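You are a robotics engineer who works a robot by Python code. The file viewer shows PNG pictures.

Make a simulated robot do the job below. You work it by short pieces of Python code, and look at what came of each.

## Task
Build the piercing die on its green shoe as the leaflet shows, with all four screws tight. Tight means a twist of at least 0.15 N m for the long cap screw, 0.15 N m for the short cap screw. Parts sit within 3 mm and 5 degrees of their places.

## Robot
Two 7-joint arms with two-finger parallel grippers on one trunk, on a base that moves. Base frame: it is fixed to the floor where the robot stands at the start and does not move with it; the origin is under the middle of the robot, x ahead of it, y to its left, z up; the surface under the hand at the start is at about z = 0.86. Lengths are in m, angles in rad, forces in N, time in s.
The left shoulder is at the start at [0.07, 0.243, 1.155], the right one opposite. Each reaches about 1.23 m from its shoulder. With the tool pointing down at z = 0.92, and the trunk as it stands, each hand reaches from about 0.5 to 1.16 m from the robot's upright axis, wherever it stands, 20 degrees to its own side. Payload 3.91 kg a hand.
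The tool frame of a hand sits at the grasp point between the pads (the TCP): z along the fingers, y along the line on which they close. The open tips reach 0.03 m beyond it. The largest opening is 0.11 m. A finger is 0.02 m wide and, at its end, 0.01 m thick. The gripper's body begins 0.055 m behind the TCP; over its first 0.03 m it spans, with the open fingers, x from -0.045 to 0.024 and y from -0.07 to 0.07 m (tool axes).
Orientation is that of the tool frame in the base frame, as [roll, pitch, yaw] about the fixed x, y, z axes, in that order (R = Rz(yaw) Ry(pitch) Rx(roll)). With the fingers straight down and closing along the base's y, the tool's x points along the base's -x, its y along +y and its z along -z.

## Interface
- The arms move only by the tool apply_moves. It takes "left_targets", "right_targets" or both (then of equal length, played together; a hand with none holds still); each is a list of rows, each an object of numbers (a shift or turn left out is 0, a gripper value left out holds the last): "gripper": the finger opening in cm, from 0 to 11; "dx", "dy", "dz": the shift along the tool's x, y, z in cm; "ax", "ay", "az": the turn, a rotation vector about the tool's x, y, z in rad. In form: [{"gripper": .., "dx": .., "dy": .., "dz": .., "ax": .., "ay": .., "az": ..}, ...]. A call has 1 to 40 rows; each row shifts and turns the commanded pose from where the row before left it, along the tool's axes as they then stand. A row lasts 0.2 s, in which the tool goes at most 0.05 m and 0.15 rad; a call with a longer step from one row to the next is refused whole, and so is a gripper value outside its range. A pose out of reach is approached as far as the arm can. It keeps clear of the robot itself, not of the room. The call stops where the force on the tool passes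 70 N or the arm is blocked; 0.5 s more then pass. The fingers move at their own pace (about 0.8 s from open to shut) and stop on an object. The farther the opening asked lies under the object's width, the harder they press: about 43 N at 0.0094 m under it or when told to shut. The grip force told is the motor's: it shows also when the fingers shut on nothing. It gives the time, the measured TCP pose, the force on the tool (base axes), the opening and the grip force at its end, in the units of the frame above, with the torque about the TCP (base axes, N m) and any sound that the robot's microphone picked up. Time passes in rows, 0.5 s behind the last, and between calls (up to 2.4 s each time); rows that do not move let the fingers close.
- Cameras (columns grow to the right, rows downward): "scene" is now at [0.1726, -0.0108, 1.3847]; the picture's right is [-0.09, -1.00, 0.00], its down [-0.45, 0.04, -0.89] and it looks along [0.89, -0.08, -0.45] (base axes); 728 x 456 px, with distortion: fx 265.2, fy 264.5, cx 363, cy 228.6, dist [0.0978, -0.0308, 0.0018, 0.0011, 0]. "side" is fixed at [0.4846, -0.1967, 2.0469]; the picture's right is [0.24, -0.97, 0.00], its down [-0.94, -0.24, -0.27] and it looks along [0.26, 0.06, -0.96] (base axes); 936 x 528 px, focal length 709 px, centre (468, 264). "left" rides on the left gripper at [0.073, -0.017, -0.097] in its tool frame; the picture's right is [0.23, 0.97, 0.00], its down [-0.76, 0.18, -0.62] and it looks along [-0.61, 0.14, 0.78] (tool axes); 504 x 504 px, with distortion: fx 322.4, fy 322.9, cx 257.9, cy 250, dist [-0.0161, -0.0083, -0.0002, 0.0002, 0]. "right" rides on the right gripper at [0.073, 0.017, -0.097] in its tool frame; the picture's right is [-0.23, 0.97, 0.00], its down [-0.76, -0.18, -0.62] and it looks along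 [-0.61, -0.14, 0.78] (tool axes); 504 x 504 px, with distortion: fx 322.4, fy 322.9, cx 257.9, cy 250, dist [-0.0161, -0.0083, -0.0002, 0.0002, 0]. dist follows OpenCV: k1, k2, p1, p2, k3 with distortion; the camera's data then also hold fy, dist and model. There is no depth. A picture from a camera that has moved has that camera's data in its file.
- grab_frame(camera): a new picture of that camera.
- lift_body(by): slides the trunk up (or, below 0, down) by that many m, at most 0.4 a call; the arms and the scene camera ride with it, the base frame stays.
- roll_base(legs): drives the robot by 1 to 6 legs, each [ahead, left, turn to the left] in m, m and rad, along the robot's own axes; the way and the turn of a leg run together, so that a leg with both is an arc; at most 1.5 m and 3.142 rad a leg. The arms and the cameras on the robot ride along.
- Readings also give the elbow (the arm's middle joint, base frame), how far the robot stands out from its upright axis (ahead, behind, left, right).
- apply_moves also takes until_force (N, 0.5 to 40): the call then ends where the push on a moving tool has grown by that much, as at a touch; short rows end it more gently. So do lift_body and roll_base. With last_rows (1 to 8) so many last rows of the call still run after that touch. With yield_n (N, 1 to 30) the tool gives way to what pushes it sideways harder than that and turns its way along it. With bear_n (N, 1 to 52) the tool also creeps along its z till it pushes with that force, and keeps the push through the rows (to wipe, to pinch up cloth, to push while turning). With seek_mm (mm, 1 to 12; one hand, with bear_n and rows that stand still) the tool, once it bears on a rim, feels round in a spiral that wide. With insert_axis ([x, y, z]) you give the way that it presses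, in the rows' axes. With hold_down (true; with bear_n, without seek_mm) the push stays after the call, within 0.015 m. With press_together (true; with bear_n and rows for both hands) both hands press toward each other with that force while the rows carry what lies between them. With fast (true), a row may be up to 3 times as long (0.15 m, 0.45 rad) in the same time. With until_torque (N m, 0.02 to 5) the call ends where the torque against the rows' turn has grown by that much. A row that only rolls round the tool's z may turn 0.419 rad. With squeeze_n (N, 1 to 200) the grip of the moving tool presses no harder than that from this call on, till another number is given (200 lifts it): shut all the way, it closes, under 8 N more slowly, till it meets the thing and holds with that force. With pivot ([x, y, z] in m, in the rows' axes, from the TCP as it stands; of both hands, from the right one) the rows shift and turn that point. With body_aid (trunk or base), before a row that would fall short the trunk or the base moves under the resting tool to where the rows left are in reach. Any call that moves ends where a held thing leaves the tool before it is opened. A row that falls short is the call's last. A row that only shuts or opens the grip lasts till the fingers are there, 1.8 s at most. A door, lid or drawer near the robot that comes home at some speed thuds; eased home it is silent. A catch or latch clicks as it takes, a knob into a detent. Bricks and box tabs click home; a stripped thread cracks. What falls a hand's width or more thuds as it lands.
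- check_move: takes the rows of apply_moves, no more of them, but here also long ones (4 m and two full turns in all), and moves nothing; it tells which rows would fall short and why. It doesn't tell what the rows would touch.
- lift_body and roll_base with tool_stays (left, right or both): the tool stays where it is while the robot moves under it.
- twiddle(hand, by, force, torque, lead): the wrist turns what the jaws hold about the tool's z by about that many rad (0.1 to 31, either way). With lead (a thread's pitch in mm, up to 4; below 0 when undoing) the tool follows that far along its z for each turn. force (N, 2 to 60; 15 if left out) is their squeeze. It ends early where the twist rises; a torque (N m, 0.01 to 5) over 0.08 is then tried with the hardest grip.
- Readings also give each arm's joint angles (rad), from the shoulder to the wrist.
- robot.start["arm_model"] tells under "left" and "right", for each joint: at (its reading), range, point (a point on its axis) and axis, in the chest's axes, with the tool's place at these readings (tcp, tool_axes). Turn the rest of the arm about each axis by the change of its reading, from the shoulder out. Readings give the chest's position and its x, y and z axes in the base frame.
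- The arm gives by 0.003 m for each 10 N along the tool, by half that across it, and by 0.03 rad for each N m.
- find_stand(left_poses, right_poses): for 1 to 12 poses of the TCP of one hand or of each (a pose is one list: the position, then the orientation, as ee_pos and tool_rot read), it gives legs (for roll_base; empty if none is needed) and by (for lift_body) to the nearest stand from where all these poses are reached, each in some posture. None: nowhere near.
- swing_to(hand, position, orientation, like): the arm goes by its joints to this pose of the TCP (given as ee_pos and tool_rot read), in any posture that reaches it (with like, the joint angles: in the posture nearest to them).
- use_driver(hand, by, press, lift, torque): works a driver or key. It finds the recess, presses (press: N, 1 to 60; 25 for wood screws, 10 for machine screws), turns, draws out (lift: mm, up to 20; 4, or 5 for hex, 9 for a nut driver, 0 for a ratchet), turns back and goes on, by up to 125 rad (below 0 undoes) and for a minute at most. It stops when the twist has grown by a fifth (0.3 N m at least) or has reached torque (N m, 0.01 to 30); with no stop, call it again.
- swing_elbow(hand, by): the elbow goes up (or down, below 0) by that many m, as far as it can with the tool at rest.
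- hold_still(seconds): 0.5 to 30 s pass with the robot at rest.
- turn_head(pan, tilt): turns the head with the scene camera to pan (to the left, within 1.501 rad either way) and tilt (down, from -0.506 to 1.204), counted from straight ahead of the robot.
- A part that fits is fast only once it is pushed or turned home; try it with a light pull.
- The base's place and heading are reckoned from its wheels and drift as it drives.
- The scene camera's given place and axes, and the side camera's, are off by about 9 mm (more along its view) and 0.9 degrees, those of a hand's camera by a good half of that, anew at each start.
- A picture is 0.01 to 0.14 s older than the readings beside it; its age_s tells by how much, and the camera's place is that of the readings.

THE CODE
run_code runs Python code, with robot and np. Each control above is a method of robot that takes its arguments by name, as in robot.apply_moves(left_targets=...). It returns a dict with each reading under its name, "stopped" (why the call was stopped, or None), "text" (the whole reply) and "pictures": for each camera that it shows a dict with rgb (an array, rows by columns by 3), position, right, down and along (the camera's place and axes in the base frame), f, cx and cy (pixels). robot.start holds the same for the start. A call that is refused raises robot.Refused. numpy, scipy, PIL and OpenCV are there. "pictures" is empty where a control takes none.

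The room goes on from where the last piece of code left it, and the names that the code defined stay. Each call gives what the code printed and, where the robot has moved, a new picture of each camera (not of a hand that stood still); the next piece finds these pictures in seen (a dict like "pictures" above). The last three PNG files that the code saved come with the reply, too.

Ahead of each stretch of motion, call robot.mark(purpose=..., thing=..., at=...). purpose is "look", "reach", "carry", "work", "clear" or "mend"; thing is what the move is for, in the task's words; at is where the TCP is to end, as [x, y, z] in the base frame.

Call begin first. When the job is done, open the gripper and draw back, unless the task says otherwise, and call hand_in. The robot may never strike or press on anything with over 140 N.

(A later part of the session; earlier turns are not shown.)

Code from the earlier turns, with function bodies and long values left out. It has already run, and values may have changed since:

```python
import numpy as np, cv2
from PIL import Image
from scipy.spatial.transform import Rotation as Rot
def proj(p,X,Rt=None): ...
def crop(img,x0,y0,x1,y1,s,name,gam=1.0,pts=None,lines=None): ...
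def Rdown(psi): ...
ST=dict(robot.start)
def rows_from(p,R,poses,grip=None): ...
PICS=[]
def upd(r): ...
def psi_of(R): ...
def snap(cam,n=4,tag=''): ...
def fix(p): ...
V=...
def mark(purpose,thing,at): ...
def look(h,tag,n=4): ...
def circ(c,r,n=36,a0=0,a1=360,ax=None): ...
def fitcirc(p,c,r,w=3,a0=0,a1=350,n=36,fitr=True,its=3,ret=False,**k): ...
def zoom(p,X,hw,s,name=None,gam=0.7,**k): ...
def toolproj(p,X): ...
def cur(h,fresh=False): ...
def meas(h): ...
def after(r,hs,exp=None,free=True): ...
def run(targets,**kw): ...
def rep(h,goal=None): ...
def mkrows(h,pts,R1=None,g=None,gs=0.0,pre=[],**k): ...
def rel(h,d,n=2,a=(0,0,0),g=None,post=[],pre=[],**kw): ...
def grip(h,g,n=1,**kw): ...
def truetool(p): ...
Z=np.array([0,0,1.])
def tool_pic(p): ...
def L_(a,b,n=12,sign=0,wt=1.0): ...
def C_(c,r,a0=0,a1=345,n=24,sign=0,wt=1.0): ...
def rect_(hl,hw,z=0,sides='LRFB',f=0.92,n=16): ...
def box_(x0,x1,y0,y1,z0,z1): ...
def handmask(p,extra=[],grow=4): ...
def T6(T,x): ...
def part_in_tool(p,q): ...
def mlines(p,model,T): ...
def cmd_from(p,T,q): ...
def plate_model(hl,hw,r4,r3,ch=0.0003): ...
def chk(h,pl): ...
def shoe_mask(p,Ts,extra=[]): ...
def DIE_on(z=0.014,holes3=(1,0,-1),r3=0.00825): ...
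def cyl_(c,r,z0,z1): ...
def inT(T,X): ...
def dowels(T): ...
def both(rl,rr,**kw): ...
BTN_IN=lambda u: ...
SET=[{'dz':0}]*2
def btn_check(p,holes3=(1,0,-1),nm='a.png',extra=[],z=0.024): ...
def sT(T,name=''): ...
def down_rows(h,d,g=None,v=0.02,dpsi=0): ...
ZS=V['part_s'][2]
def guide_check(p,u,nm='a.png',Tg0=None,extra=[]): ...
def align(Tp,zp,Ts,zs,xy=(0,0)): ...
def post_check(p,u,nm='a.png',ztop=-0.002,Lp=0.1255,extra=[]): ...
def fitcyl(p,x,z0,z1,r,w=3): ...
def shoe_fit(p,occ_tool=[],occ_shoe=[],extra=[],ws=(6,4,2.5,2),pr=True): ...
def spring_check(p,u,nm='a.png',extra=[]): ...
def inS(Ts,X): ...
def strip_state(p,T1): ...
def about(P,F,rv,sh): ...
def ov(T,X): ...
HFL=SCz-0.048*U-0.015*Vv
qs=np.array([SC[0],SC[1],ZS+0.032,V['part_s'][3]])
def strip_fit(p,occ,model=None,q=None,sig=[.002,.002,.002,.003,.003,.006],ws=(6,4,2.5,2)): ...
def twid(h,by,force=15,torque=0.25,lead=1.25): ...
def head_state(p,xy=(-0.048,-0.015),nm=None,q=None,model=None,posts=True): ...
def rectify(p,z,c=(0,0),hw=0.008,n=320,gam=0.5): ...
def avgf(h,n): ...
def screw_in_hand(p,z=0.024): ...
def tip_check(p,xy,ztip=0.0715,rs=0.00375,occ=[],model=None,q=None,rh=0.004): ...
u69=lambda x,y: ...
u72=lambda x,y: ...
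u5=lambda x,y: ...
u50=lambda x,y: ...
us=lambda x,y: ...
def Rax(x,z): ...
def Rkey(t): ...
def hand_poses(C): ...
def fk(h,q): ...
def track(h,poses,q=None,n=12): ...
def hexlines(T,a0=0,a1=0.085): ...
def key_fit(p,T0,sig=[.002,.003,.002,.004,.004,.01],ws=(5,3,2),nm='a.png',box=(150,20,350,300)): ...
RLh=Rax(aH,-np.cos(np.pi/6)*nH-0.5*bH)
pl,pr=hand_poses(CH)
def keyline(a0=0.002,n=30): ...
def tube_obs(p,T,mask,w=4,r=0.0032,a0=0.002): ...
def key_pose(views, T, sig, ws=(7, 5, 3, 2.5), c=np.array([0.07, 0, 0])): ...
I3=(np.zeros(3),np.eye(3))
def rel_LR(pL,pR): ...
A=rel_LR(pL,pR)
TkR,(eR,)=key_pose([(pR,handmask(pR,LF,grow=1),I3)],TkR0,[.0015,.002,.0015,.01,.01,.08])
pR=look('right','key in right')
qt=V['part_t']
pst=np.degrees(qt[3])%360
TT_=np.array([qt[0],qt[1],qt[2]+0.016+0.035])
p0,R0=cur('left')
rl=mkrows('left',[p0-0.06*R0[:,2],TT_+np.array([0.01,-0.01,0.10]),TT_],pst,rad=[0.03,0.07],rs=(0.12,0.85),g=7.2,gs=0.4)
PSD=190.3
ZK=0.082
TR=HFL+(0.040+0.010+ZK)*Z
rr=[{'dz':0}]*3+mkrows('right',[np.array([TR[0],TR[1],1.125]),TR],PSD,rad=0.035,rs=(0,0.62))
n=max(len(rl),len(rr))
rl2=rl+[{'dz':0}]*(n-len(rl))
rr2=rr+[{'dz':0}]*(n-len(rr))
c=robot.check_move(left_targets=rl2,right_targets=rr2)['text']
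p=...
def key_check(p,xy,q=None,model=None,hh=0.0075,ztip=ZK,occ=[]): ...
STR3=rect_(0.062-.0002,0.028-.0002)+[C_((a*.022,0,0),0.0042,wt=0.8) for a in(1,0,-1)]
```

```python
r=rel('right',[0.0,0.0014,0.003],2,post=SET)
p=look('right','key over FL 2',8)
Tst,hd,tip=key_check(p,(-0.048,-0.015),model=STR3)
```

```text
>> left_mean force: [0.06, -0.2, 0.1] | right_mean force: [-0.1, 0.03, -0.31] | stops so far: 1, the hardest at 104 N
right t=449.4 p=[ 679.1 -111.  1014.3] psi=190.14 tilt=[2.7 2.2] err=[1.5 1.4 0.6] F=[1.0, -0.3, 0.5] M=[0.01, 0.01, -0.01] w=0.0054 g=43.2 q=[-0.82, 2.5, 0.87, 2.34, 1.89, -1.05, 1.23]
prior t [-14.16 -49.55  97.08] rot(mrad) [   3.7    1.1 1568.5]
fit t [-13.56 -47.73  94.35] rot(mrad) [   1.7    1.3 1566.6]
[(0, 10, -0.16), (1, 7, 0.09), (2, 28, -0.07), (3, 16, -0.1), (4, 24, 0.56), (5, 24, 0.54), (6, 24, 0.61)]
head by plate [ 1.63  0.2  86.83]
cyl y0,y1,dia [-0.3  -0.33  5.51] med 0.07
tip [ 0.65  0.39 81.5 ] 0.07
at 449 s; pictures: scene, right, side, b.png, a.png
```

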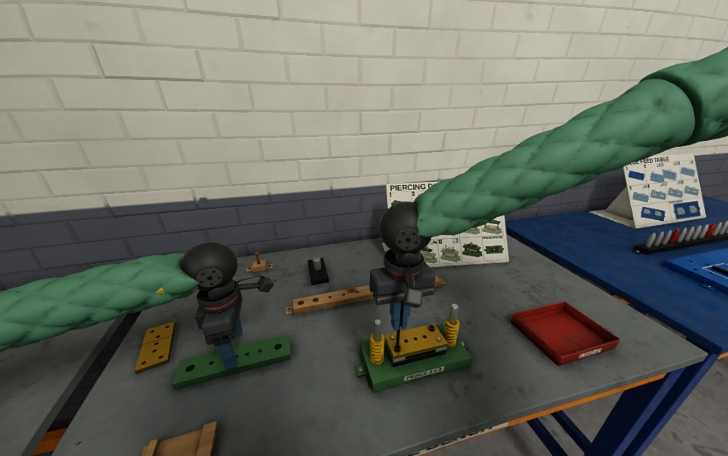

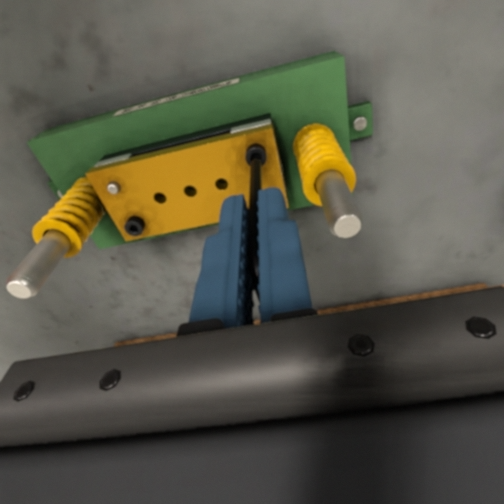

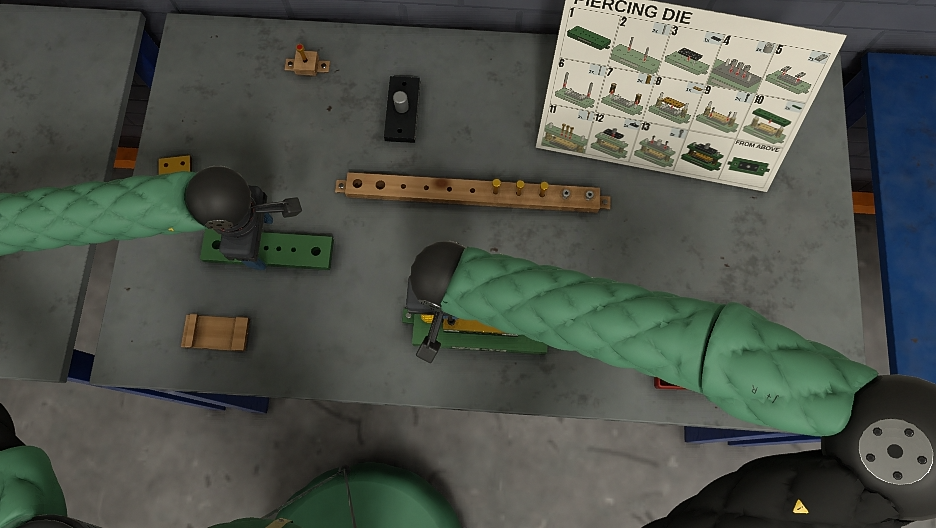

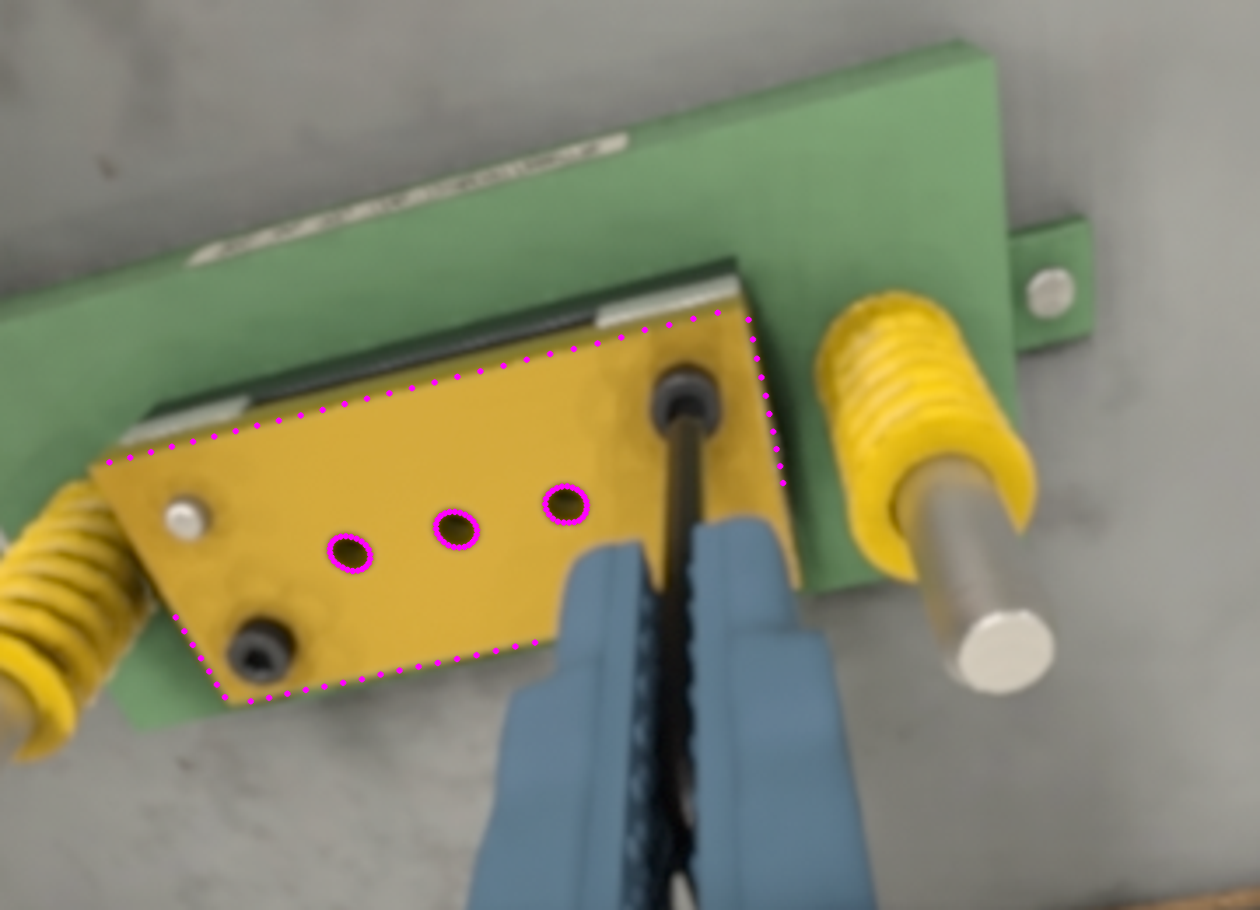

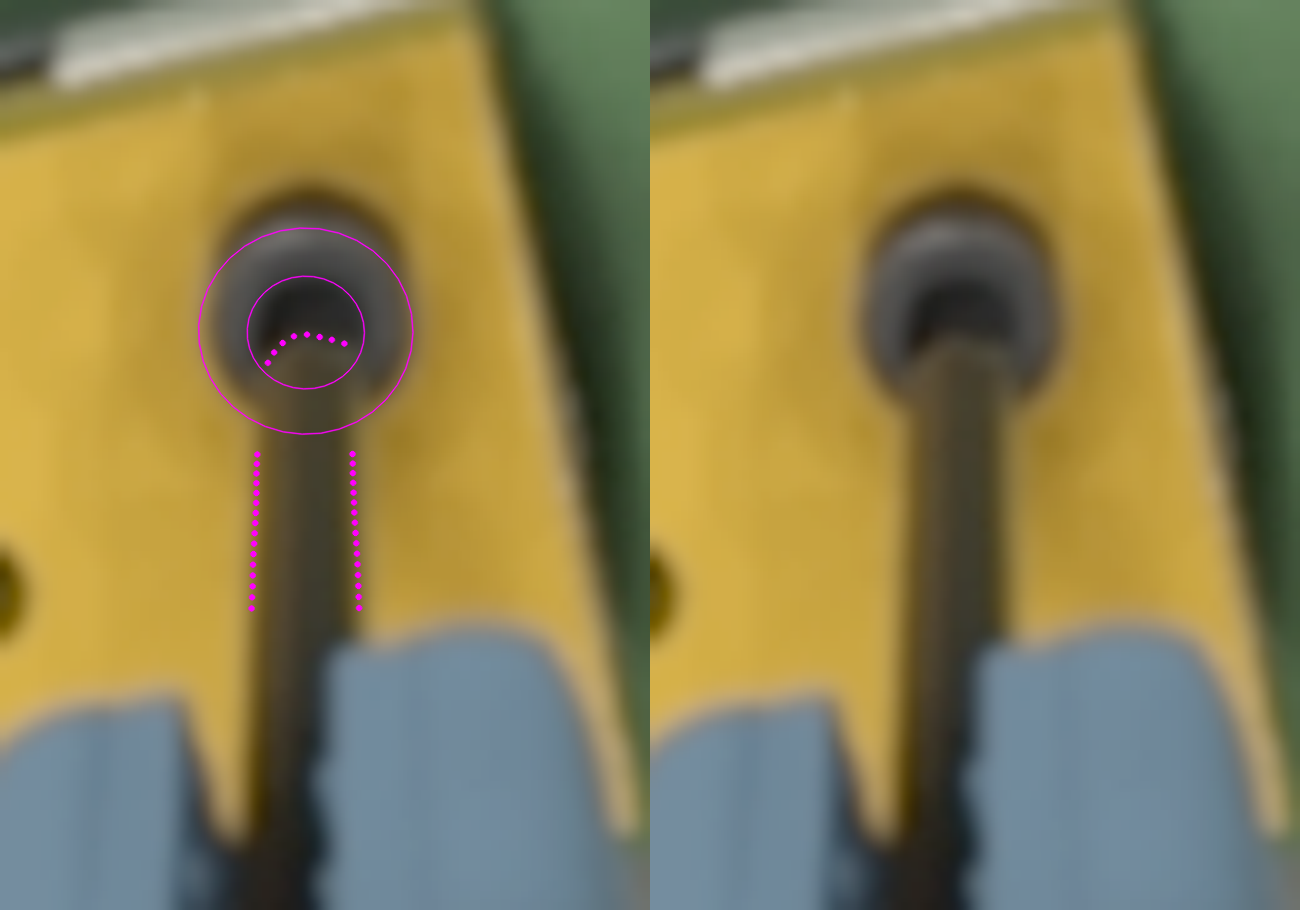

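```python
mark('work','front-left long cap screw',HFL+0.118*Z)
r=rel('right',[0.0014,0.0005,0.0005],1)
def drive(by=4,press=10,torque=0.4):
    r=upd(robot.use_driver(hand='right',by=by,press=press,lift=5,torque=torque)); after(r,['right']); rep('right'); print((meas('right')[0][2]-ZS)*1000); return r
r=drive()
p=look('right','FL driven',8)
crop(p['rgb'],190,100,330,260,6,'a.png',0.5);
```

```text
>> stops so far: 1, the hardest at 104 N
right t=450.0 p=[ 677.6 -111.7 1013.5] psi=190.12 tilt=[ 3.8 -0.1] err=[1.3 0.2 0.2] F=[0.5, 0.1, -0.6] M=[0.02, -0.03, -0.03] w=0.0054 g=43.0 q=[-0.82, 2.5, 0.87, 2.34, 1.89, -1.05, 1.24]
  >> left_mean force: [-0.04, 0.0, -0.01] | right_mean force: [0.02, -0.15, 3.57] | stops so far: 1, the hardest at 104 N | turned: 0.0 | stopped: the bit has found no recess
right t=512.7 p=[ 671.9 -112.7 1006.4] psi=332.42 tilt=[-31.5  29.3] F=[-0.1, 1.0, 1.1] M=[0.03, -0.01, -0.02] w=0.0054 g=42.9 q=[-0.88, 2.45, 0.94, 2.35, 1.89, -1.09, -1.25]
121.22040639148123
at 513 s; pictures: scene, right, side, a.png
```

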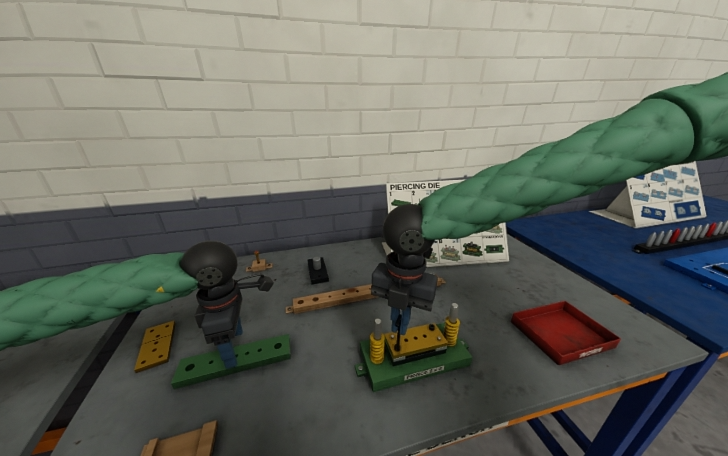

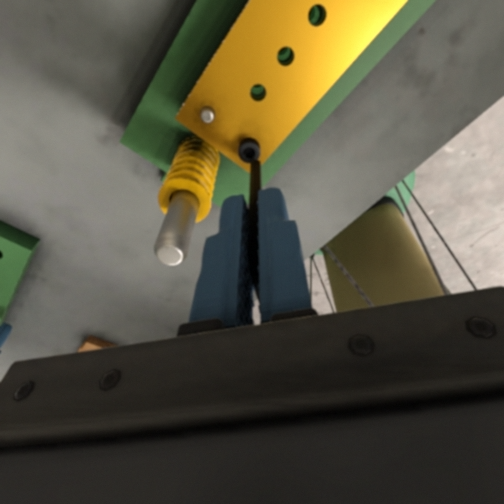

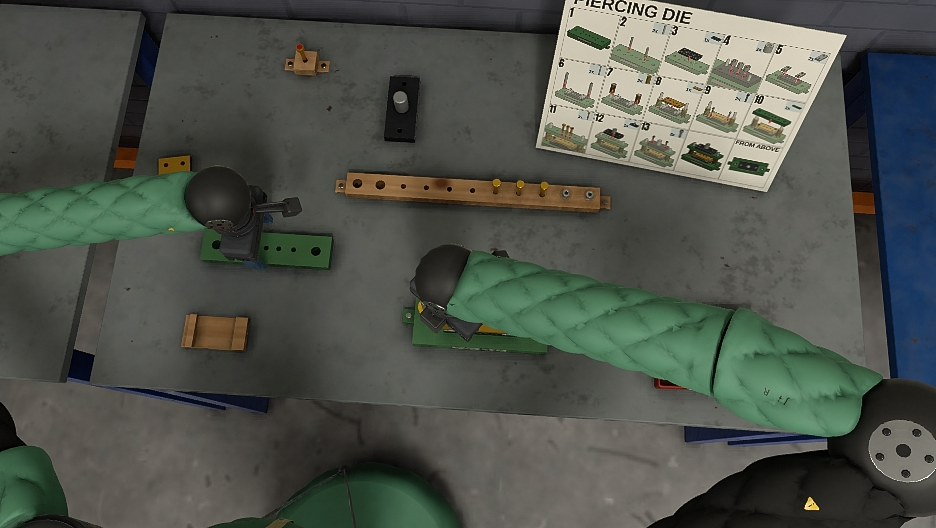

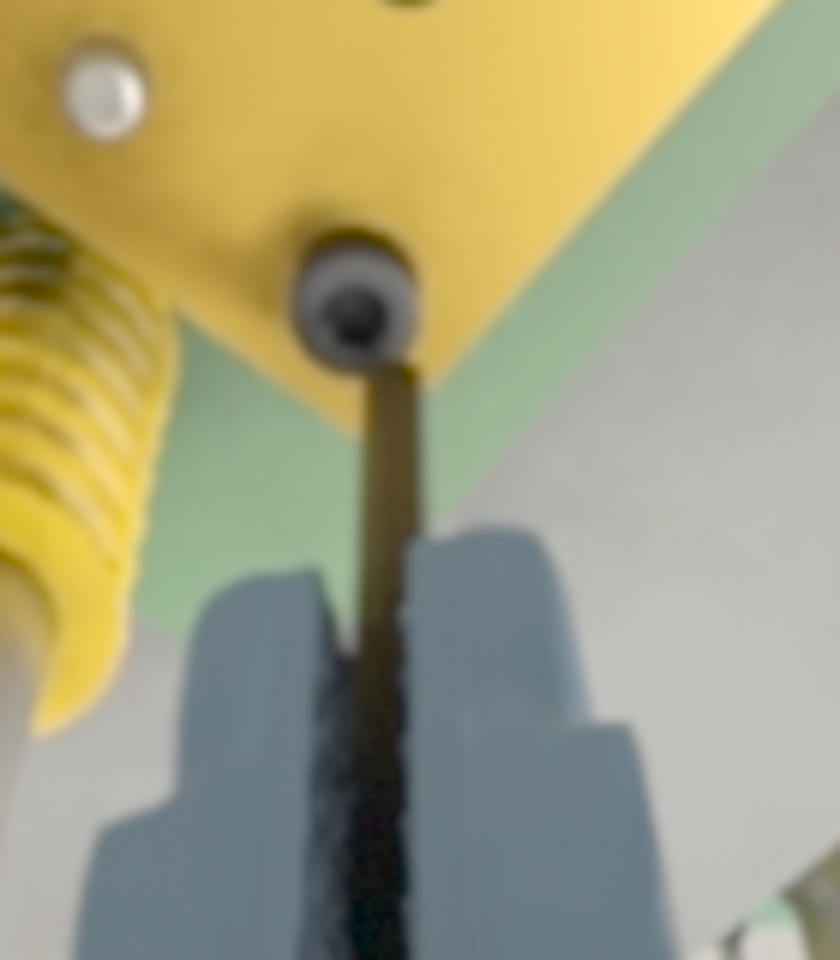

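```python
Tst,hd,tip=key_check(p,(-0.048,-0.015),model=STR3)
sT(Tst); print(Tst[1][:,2])
sc=fix(snap('scene',8)); t,R=truetool(p)
pa=PICS[-3]; print(pa['tag'])
Image.fromarray(np.hstack([crop(q['rgb'],225,140,290,340,5,None,0.45) for q in(pa,p)]+[zoom(sc,t-0.05*Z,(30,50),10,None,0.6,pts=proj(sc,inT((t,R),np.array([[0,0,0.082],[0,0,.03]]))))])).save('c.png')
```

```text
prior t [50.89 26.41 86.89] rot(mrad) [  8.3  43.7 909.8]
fit t [49.74 27.08 86.36] rot(mrad) [  5.7  44.6 913.8]
[(0, 8, 0.3), (2, 23, -0.26), (3, 15, -0.55), (4, 22, 0.16), (5, 24, 0.32), (6, 24, 0.29)]
head by plate [ 8.29 -1.86 80.96]
cyl y0,y1,dia [-0.43 -0.37  5.4 ] med 0.01
tip [-0.49 -0.03 81.5 ] 0.04
 t [49.74 27.08 86.36] rot(mrad) [  5.7  44.6 913.8]
[-0.0411 -0.0141 -0.9991]
key over FL 2
at 513 s; pictures: b.png, a.png, c.png
```

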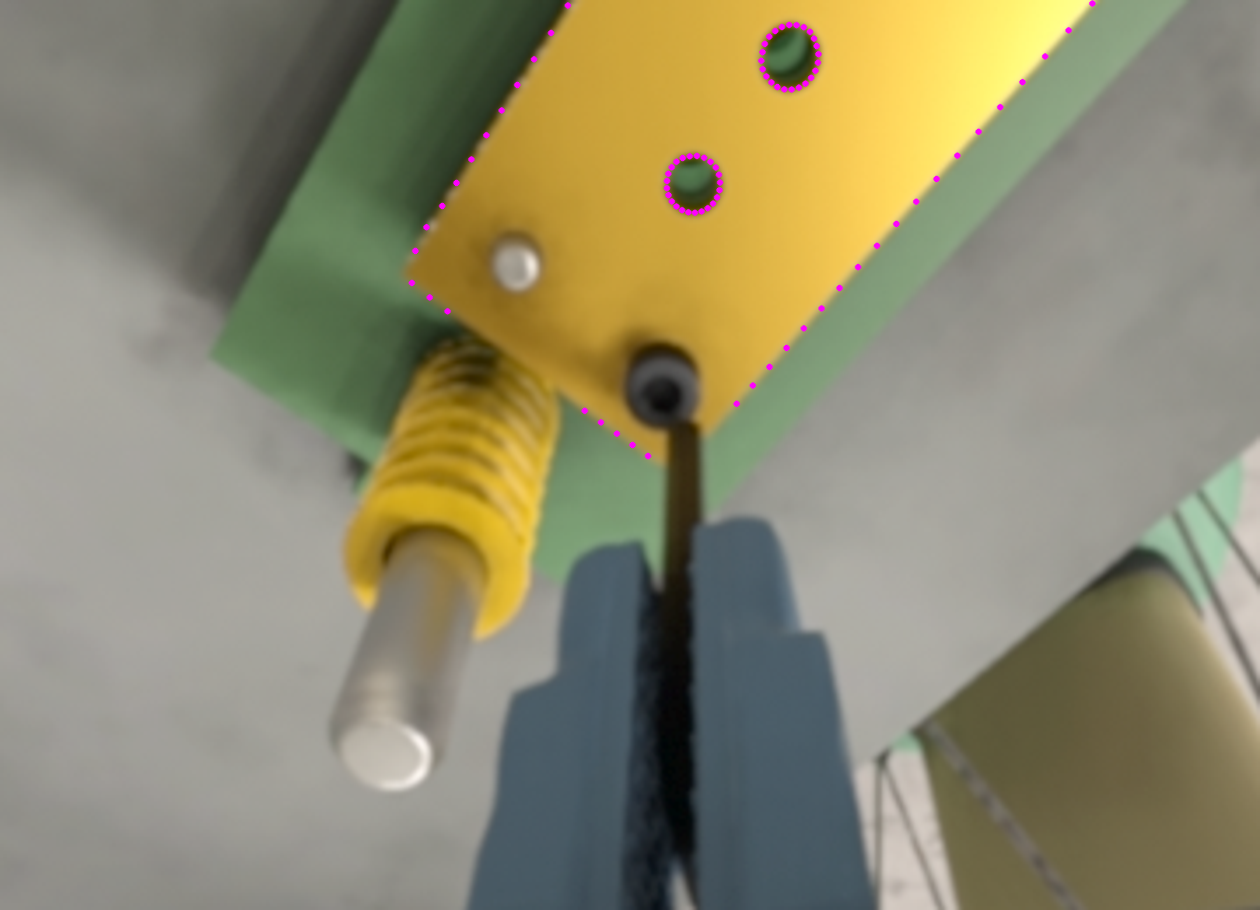

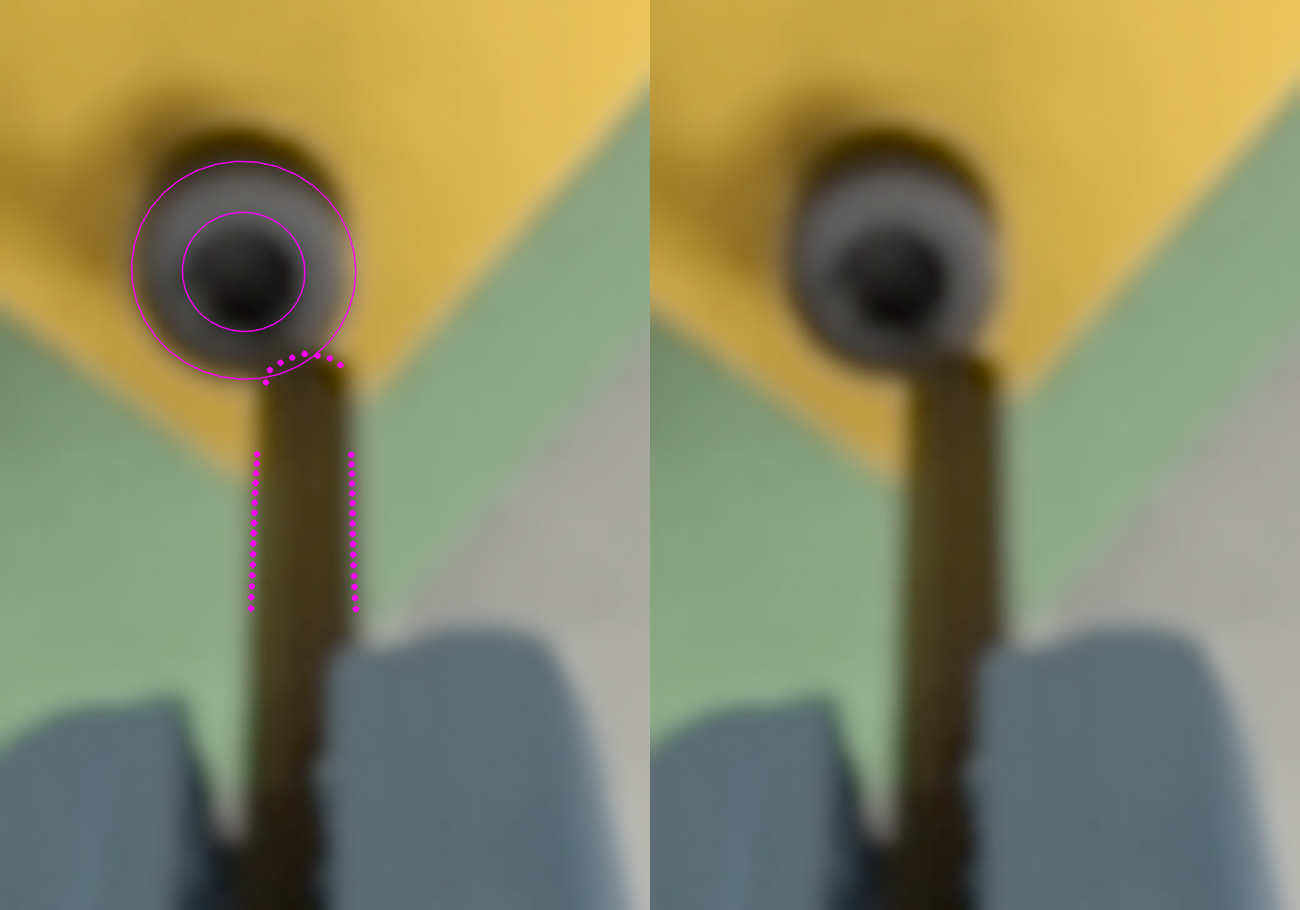

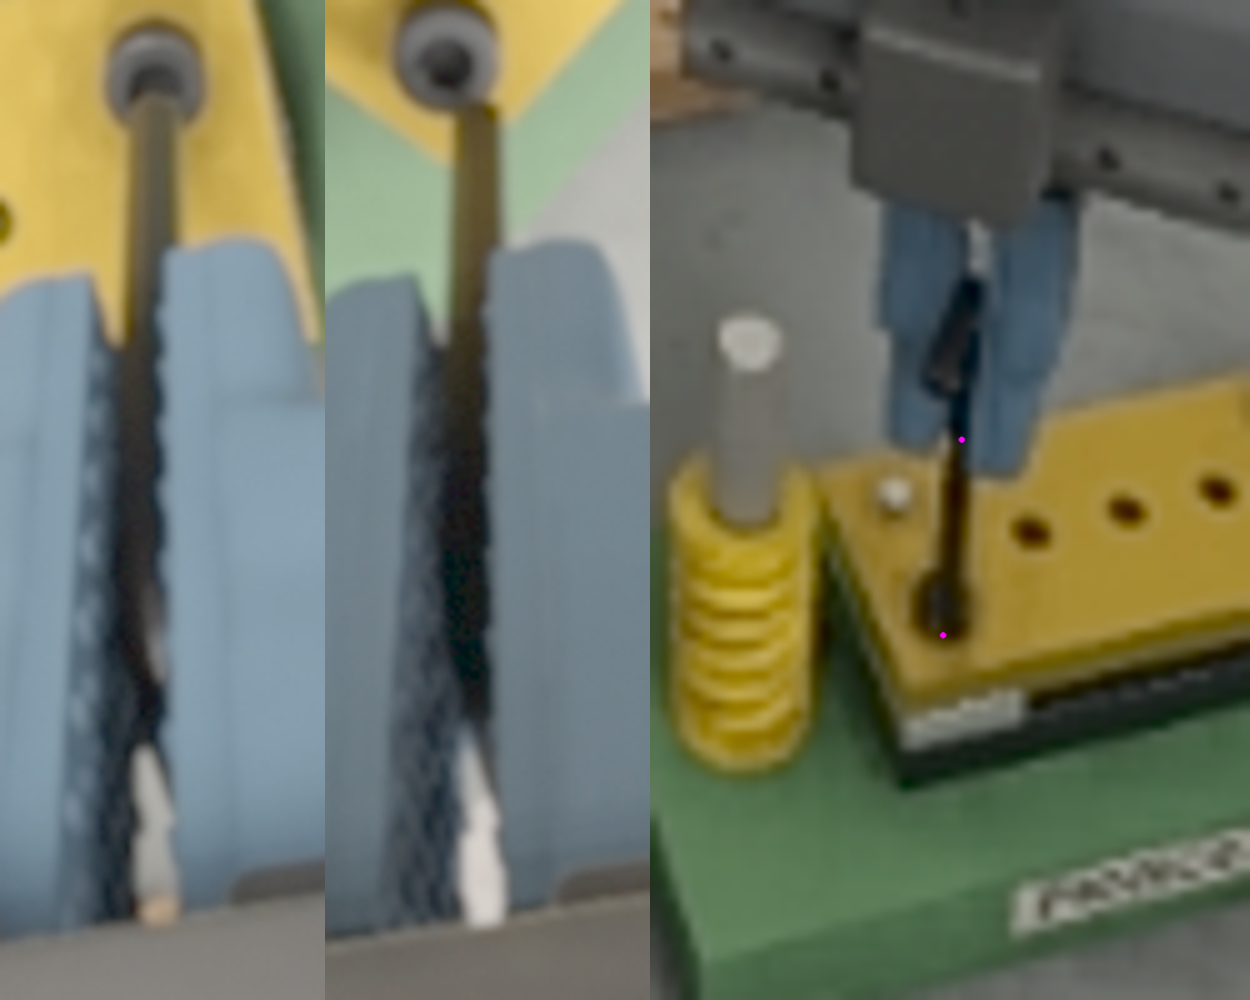

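```python
mark('mend','front-left long cap screw',HFL+0.123*Z)
KTIP=np.array([-0.0007,-0.00035,0.0813])
p0,R0=cur('right'); Hw=p0+R0@hd; print(Hw-HFL)
R1=Rdown(psi_of(R0)); tip0=p0+R0@KTIP
def tp_pose(tipw,R): return tipw-R@KTIP,R
def slerp(Ra,Rb,f): return Ra@Rot.from_rotvec(Rot.from_matrix(Ra.T@Rb).as_rotvec()*f).as_matrix()
goal=Hw+0.0025*Z
ps=[tp_pose(tip0+0.002*Z,R0)]+[tp_pose(tip0+0.003*Z+(goal-tip0-0.003*Z)*f,slerp(R0,R1,f)) for f in(0.25,0.6,0.9,1.0)]
r=run({'right':rows_from(p0,R0,ps)+SET})
p=look('right','key over FL 3',8)
Tst,hd,tip=key_check(p,(-0.048,-0.015),model=STR3)
```

```text
[-0.0011  0.0001  0.04  ]
  >> left_mean force: [0.17, -0.21, 0.0] | right_mean force: [-0.09, 0.55, -0.01] | stops so far: 1, the hardest at 104 N
right t=514.2 p=[ 679.  -114.2 1008.9] psi=332.51 tilt=[1.1 5.3] err=[ 1.  -1.1 -0.1] F=[-0.9, 1.0, -0.8] M=[0.02, 0.02, -0.05] w=0.0054 g=42.9 q=[-0.87, 2.46, 0.92, 2.34, 1.86, -1.1, -1.23]
prior t [40.31 27.9  91.52] rot(mrad) [ -4.2   3.7 911.7]
fit t [39.66 27.9  89.67] rot(mrad) [ -6.9   4.1 913.5]
[(0, 6, 0.36), (2, 26, -0.24), (3, 18, -0.38), (4, 24, 0.37), (5, 24, 0.4), (6, 24, 0.31)]
head by plate [-1.54 -0.99 82.42]
cyl y0,y1,dia [-0.41 -0.42  5.5 ] med 0.06
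tip [-0.06 -0.97 81.5 ] 0.23
at 514 s; pictures: scene, right, side, b.png, a.png
```

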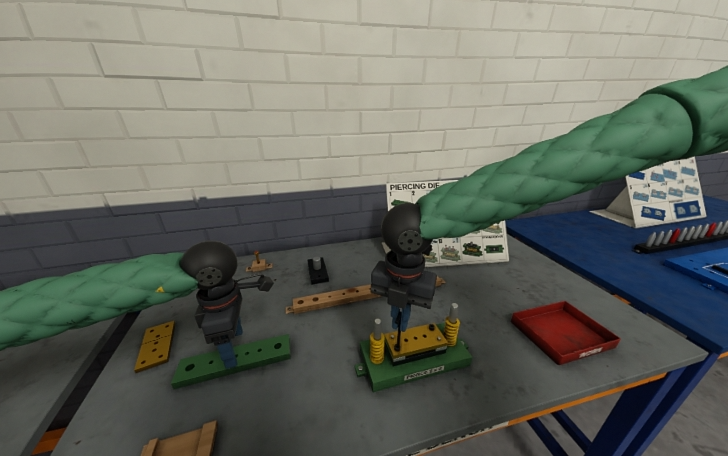

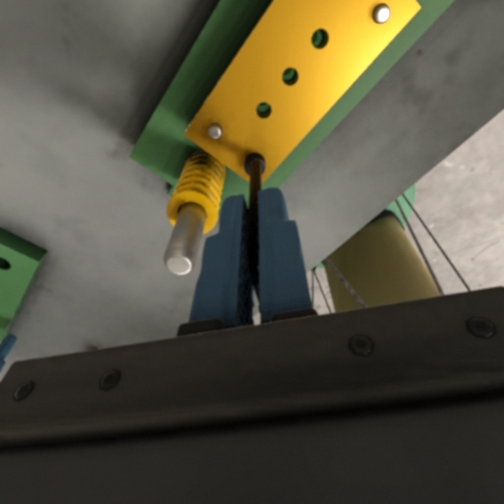

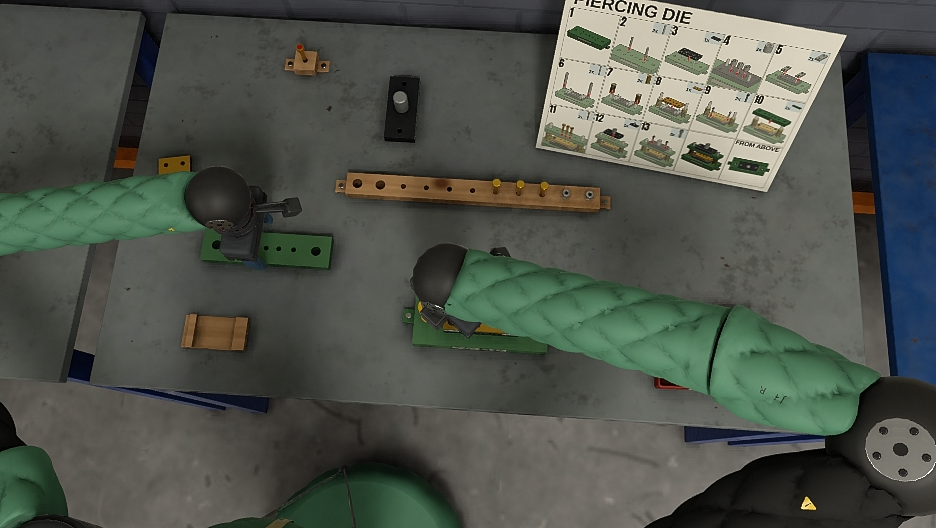

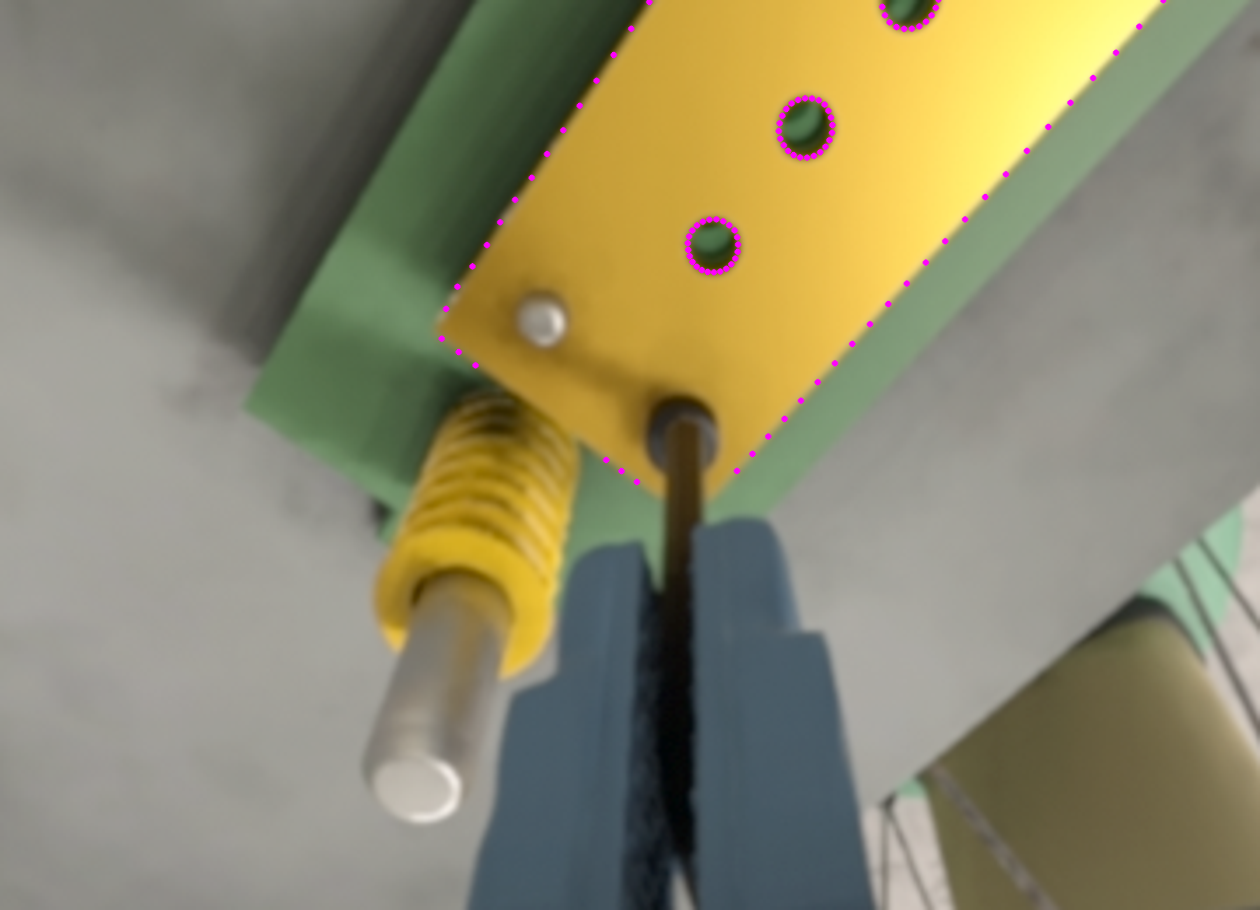

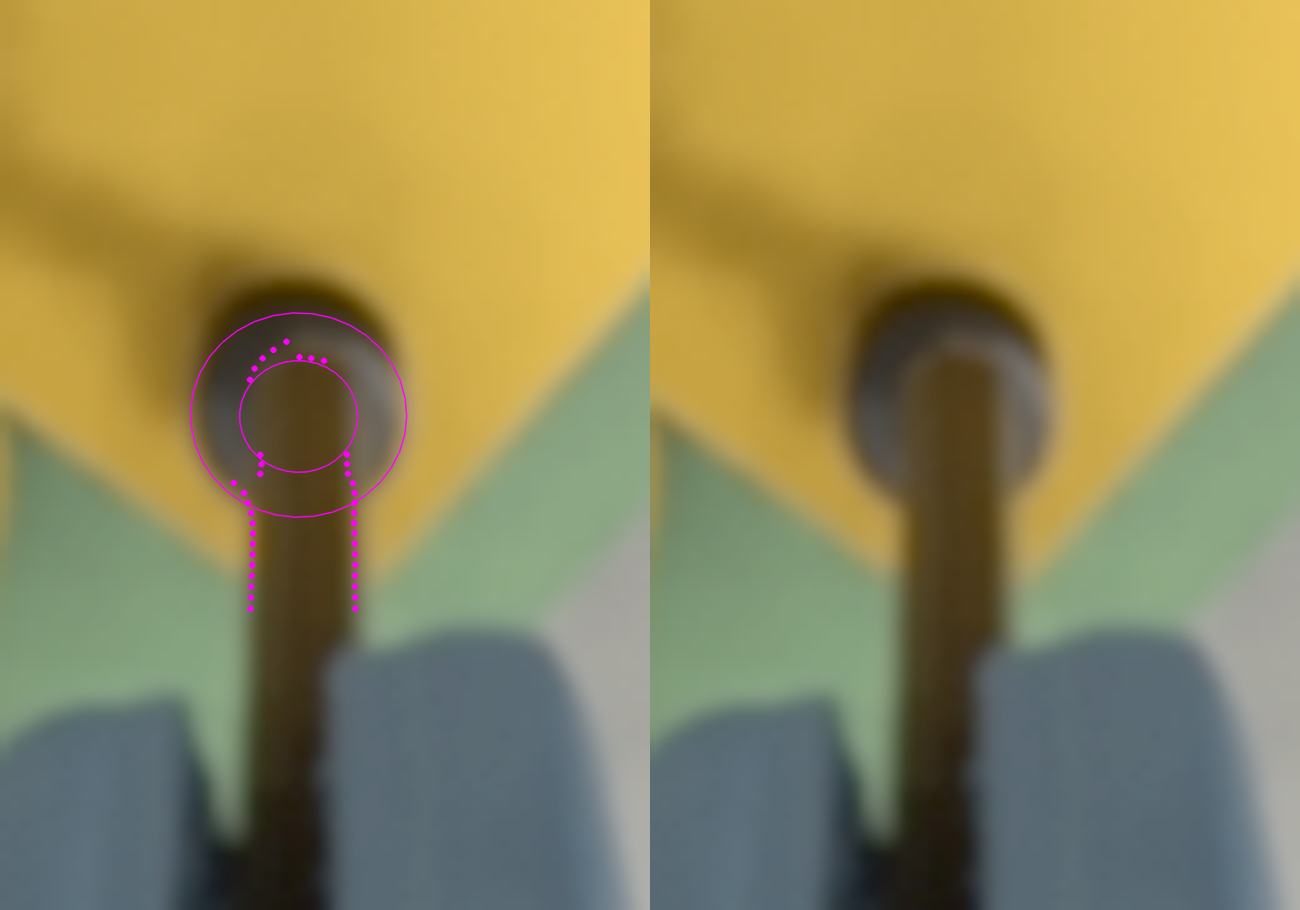

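```python
r=rel('right',[-0.0008,-0.00055,0.0005],1,post=[{'dz':0}])
r=run({'right':[{'dz':0}]*2},bear_n=8,seek_mm=1.5)
print((meas('right')[0][2]-ZS)*1000)
p=look('right','key on FL',8)
Tst,hd,tip=key_check(p,(-0.048,-0.015),model=STR3)
```

```text
>> stops so far: 1, the hardest at 104 N
right t=514.7 p=[ 678.4 -112.7 1009.4] psi=332.47 tilt=[1.9 3.1] err=[ 0.8 -0.3  1. ] F=[-1.1, 0.4, 0.6] M=[0.01, -0.01, 0.03] w=0.0054 g=43.0 q=[-0.87, 2.47, 0.92, 2.35, 1.86, -1.1, -1.23]
  >> left_mean force: [0.0, 0.02, -0.02] | right_mean force: [0.29, 3.07, 7.69] | the right tool went since the first touch: [0.0001, -0.0001, -0.0007] | stops so far: 1, the hardest at 104 N
right t=531.7 p=[ 678.5 -112.2 1007.2] psi=332.95 tilt=[1.5 5.1] err=[ 0.7  0.2 -1.3] F=[1.6, 2.8, 8.8] M=[0.21, -0.03, 0.01] w=0.0054 g=43.1 q=[-0.85, 2.48, 0.89, 2.35, 1.87, -1.06, -1.25]
122.09387521280024
prior t [41.46 29.78 89.9 ] rot(mrad) [ -4.4   3.3 919.4]
fit t [40.87 28.98 87.43] rot(mrad) [ -7.1   3.4 922.8]
[(0, 6, 0.36), (2, 26, -0.27), (3, 17, -0.44), (4, 24, 0.43), (5, 24, 0.35), (6, 24, 0.29)]
head by plate [-0.06 -0.29 80.15]
cyl y0,y1,dia [-0.49 -0.77  5.52] med 0.13
tip [-1.07 -0.66 81.5 ] 0.09
at 532 s; pictures: scene, side, b.png, a.png
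```

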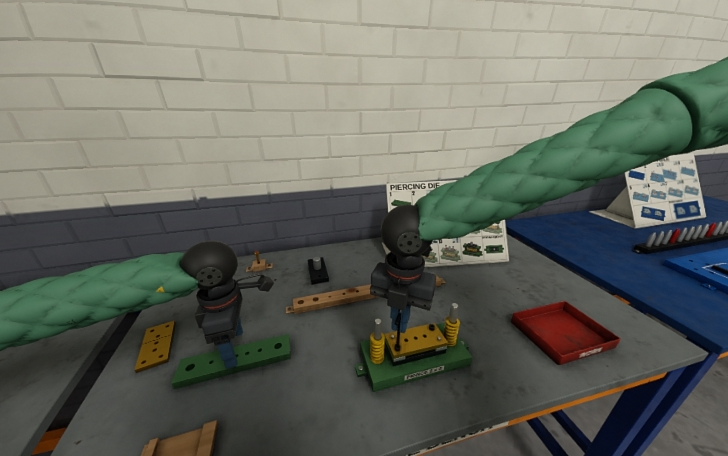

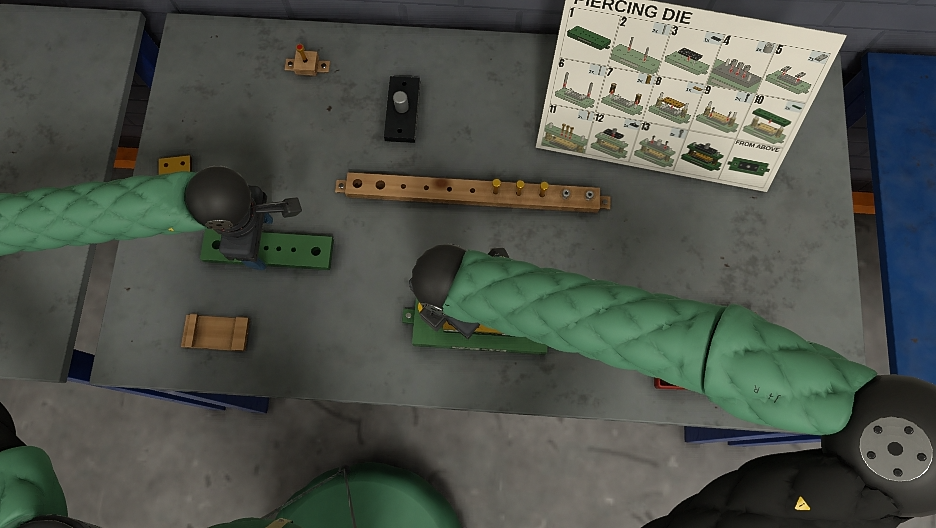

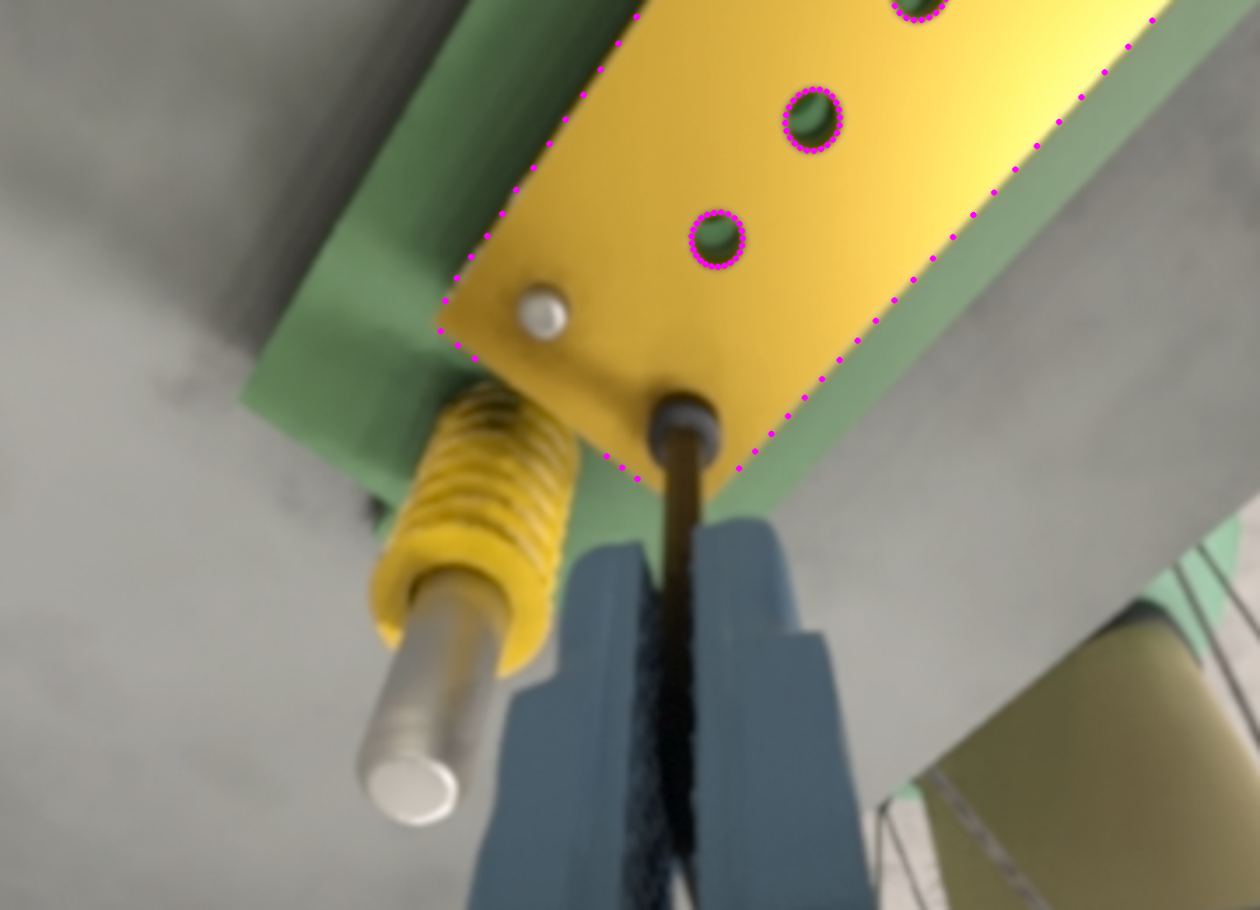

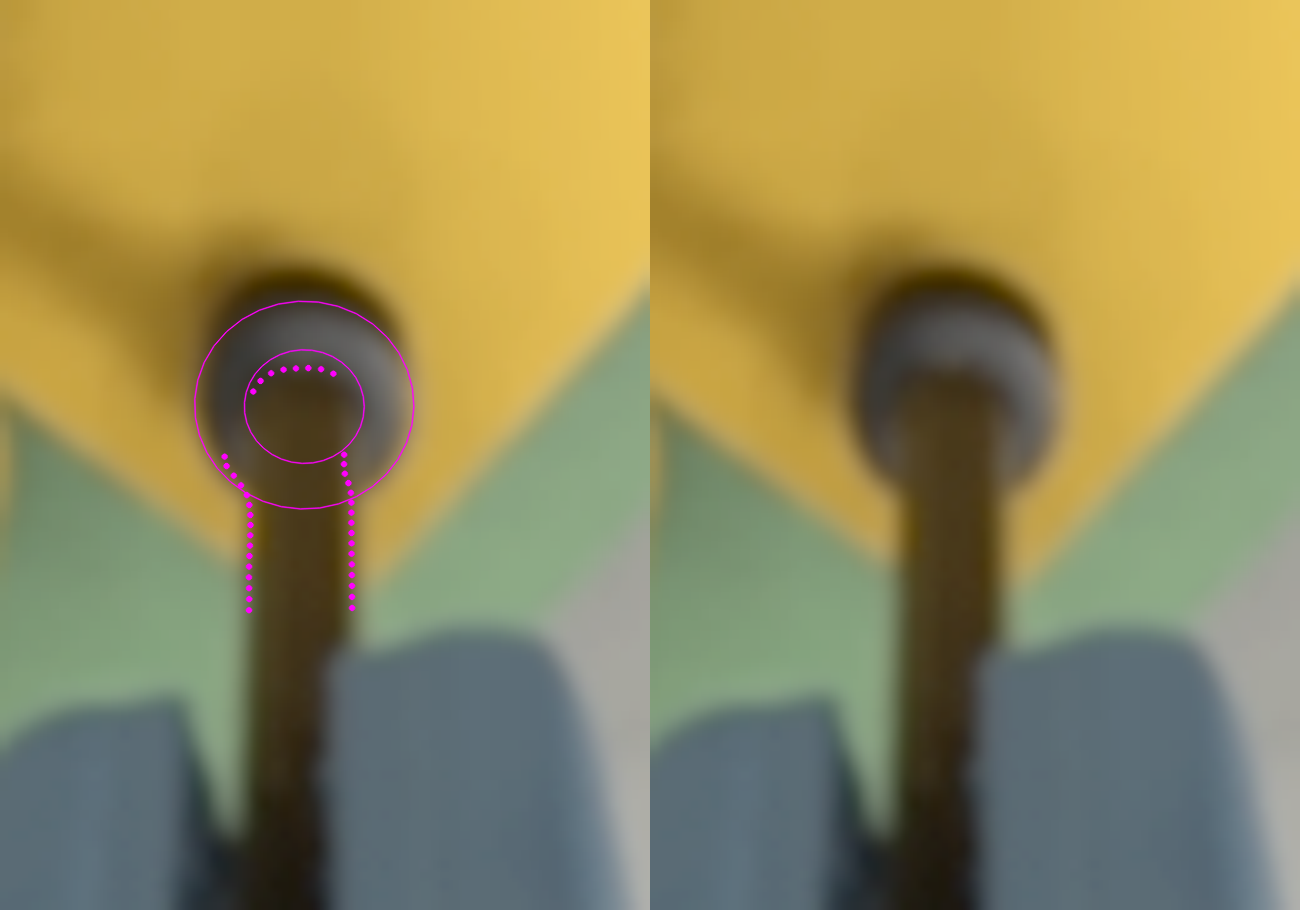

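```python
mark('work','front-left long cap screw',HFL+0.118*Z)
rows=[dict(dx=-0.025,dy=-0.05)]+[dict(az=0.05)]*24
r=run({'right':rows},bear_n=8,until_torque=0.35,pivot=[-0.0005,-0.0004,0.081])
print(r['stopped'],(meas('right')[0][2]-ZS)*1000)
p=look('right','key turned FL',8)
Tst,hd,tip=key_check(p,(-0.048,-0.015),model=STR3)
```

```text
>> stops so far: 1, the hardest at 104 N
right t=537.8 p=[ 678.2 -113.  1001.5] psi=264.49 tilt=[5.8 0.9] err=[-0.3 -1.4 -5.8] F=[3.1, 2.9, 6.5] M=[0.05, -0.25, 0.31] w=0.0055 g=42.8 q=[-0.74, 2.58, 0.76, 2.35, 1.92, -0.94, -0.1]
None 116.33524386169935
prior t [ 41.66 -27.46  84.43] rot(mrad) [  -5.9    0.7 -275.5]
fit t [ 42.59 -26.73  82.06] rot(mrad) [  -2.9    0.8 -273.9]
[(0, 3, 0.9), (2, 21, -0.44), (3, 28, -0.13), (4, 24, 0.38), (5, 24, 0.37), (6, 24, 0.46)]
head by plate [ 0.43  0.68 74.54]
cyl y0,y1,dia [-0.13 -0.68  5.61] med 0.14
tip [-1.61 -0.1  81.5 ] 0.16
at 538 s; pictures: scene, right, side, b.png, a.png
```

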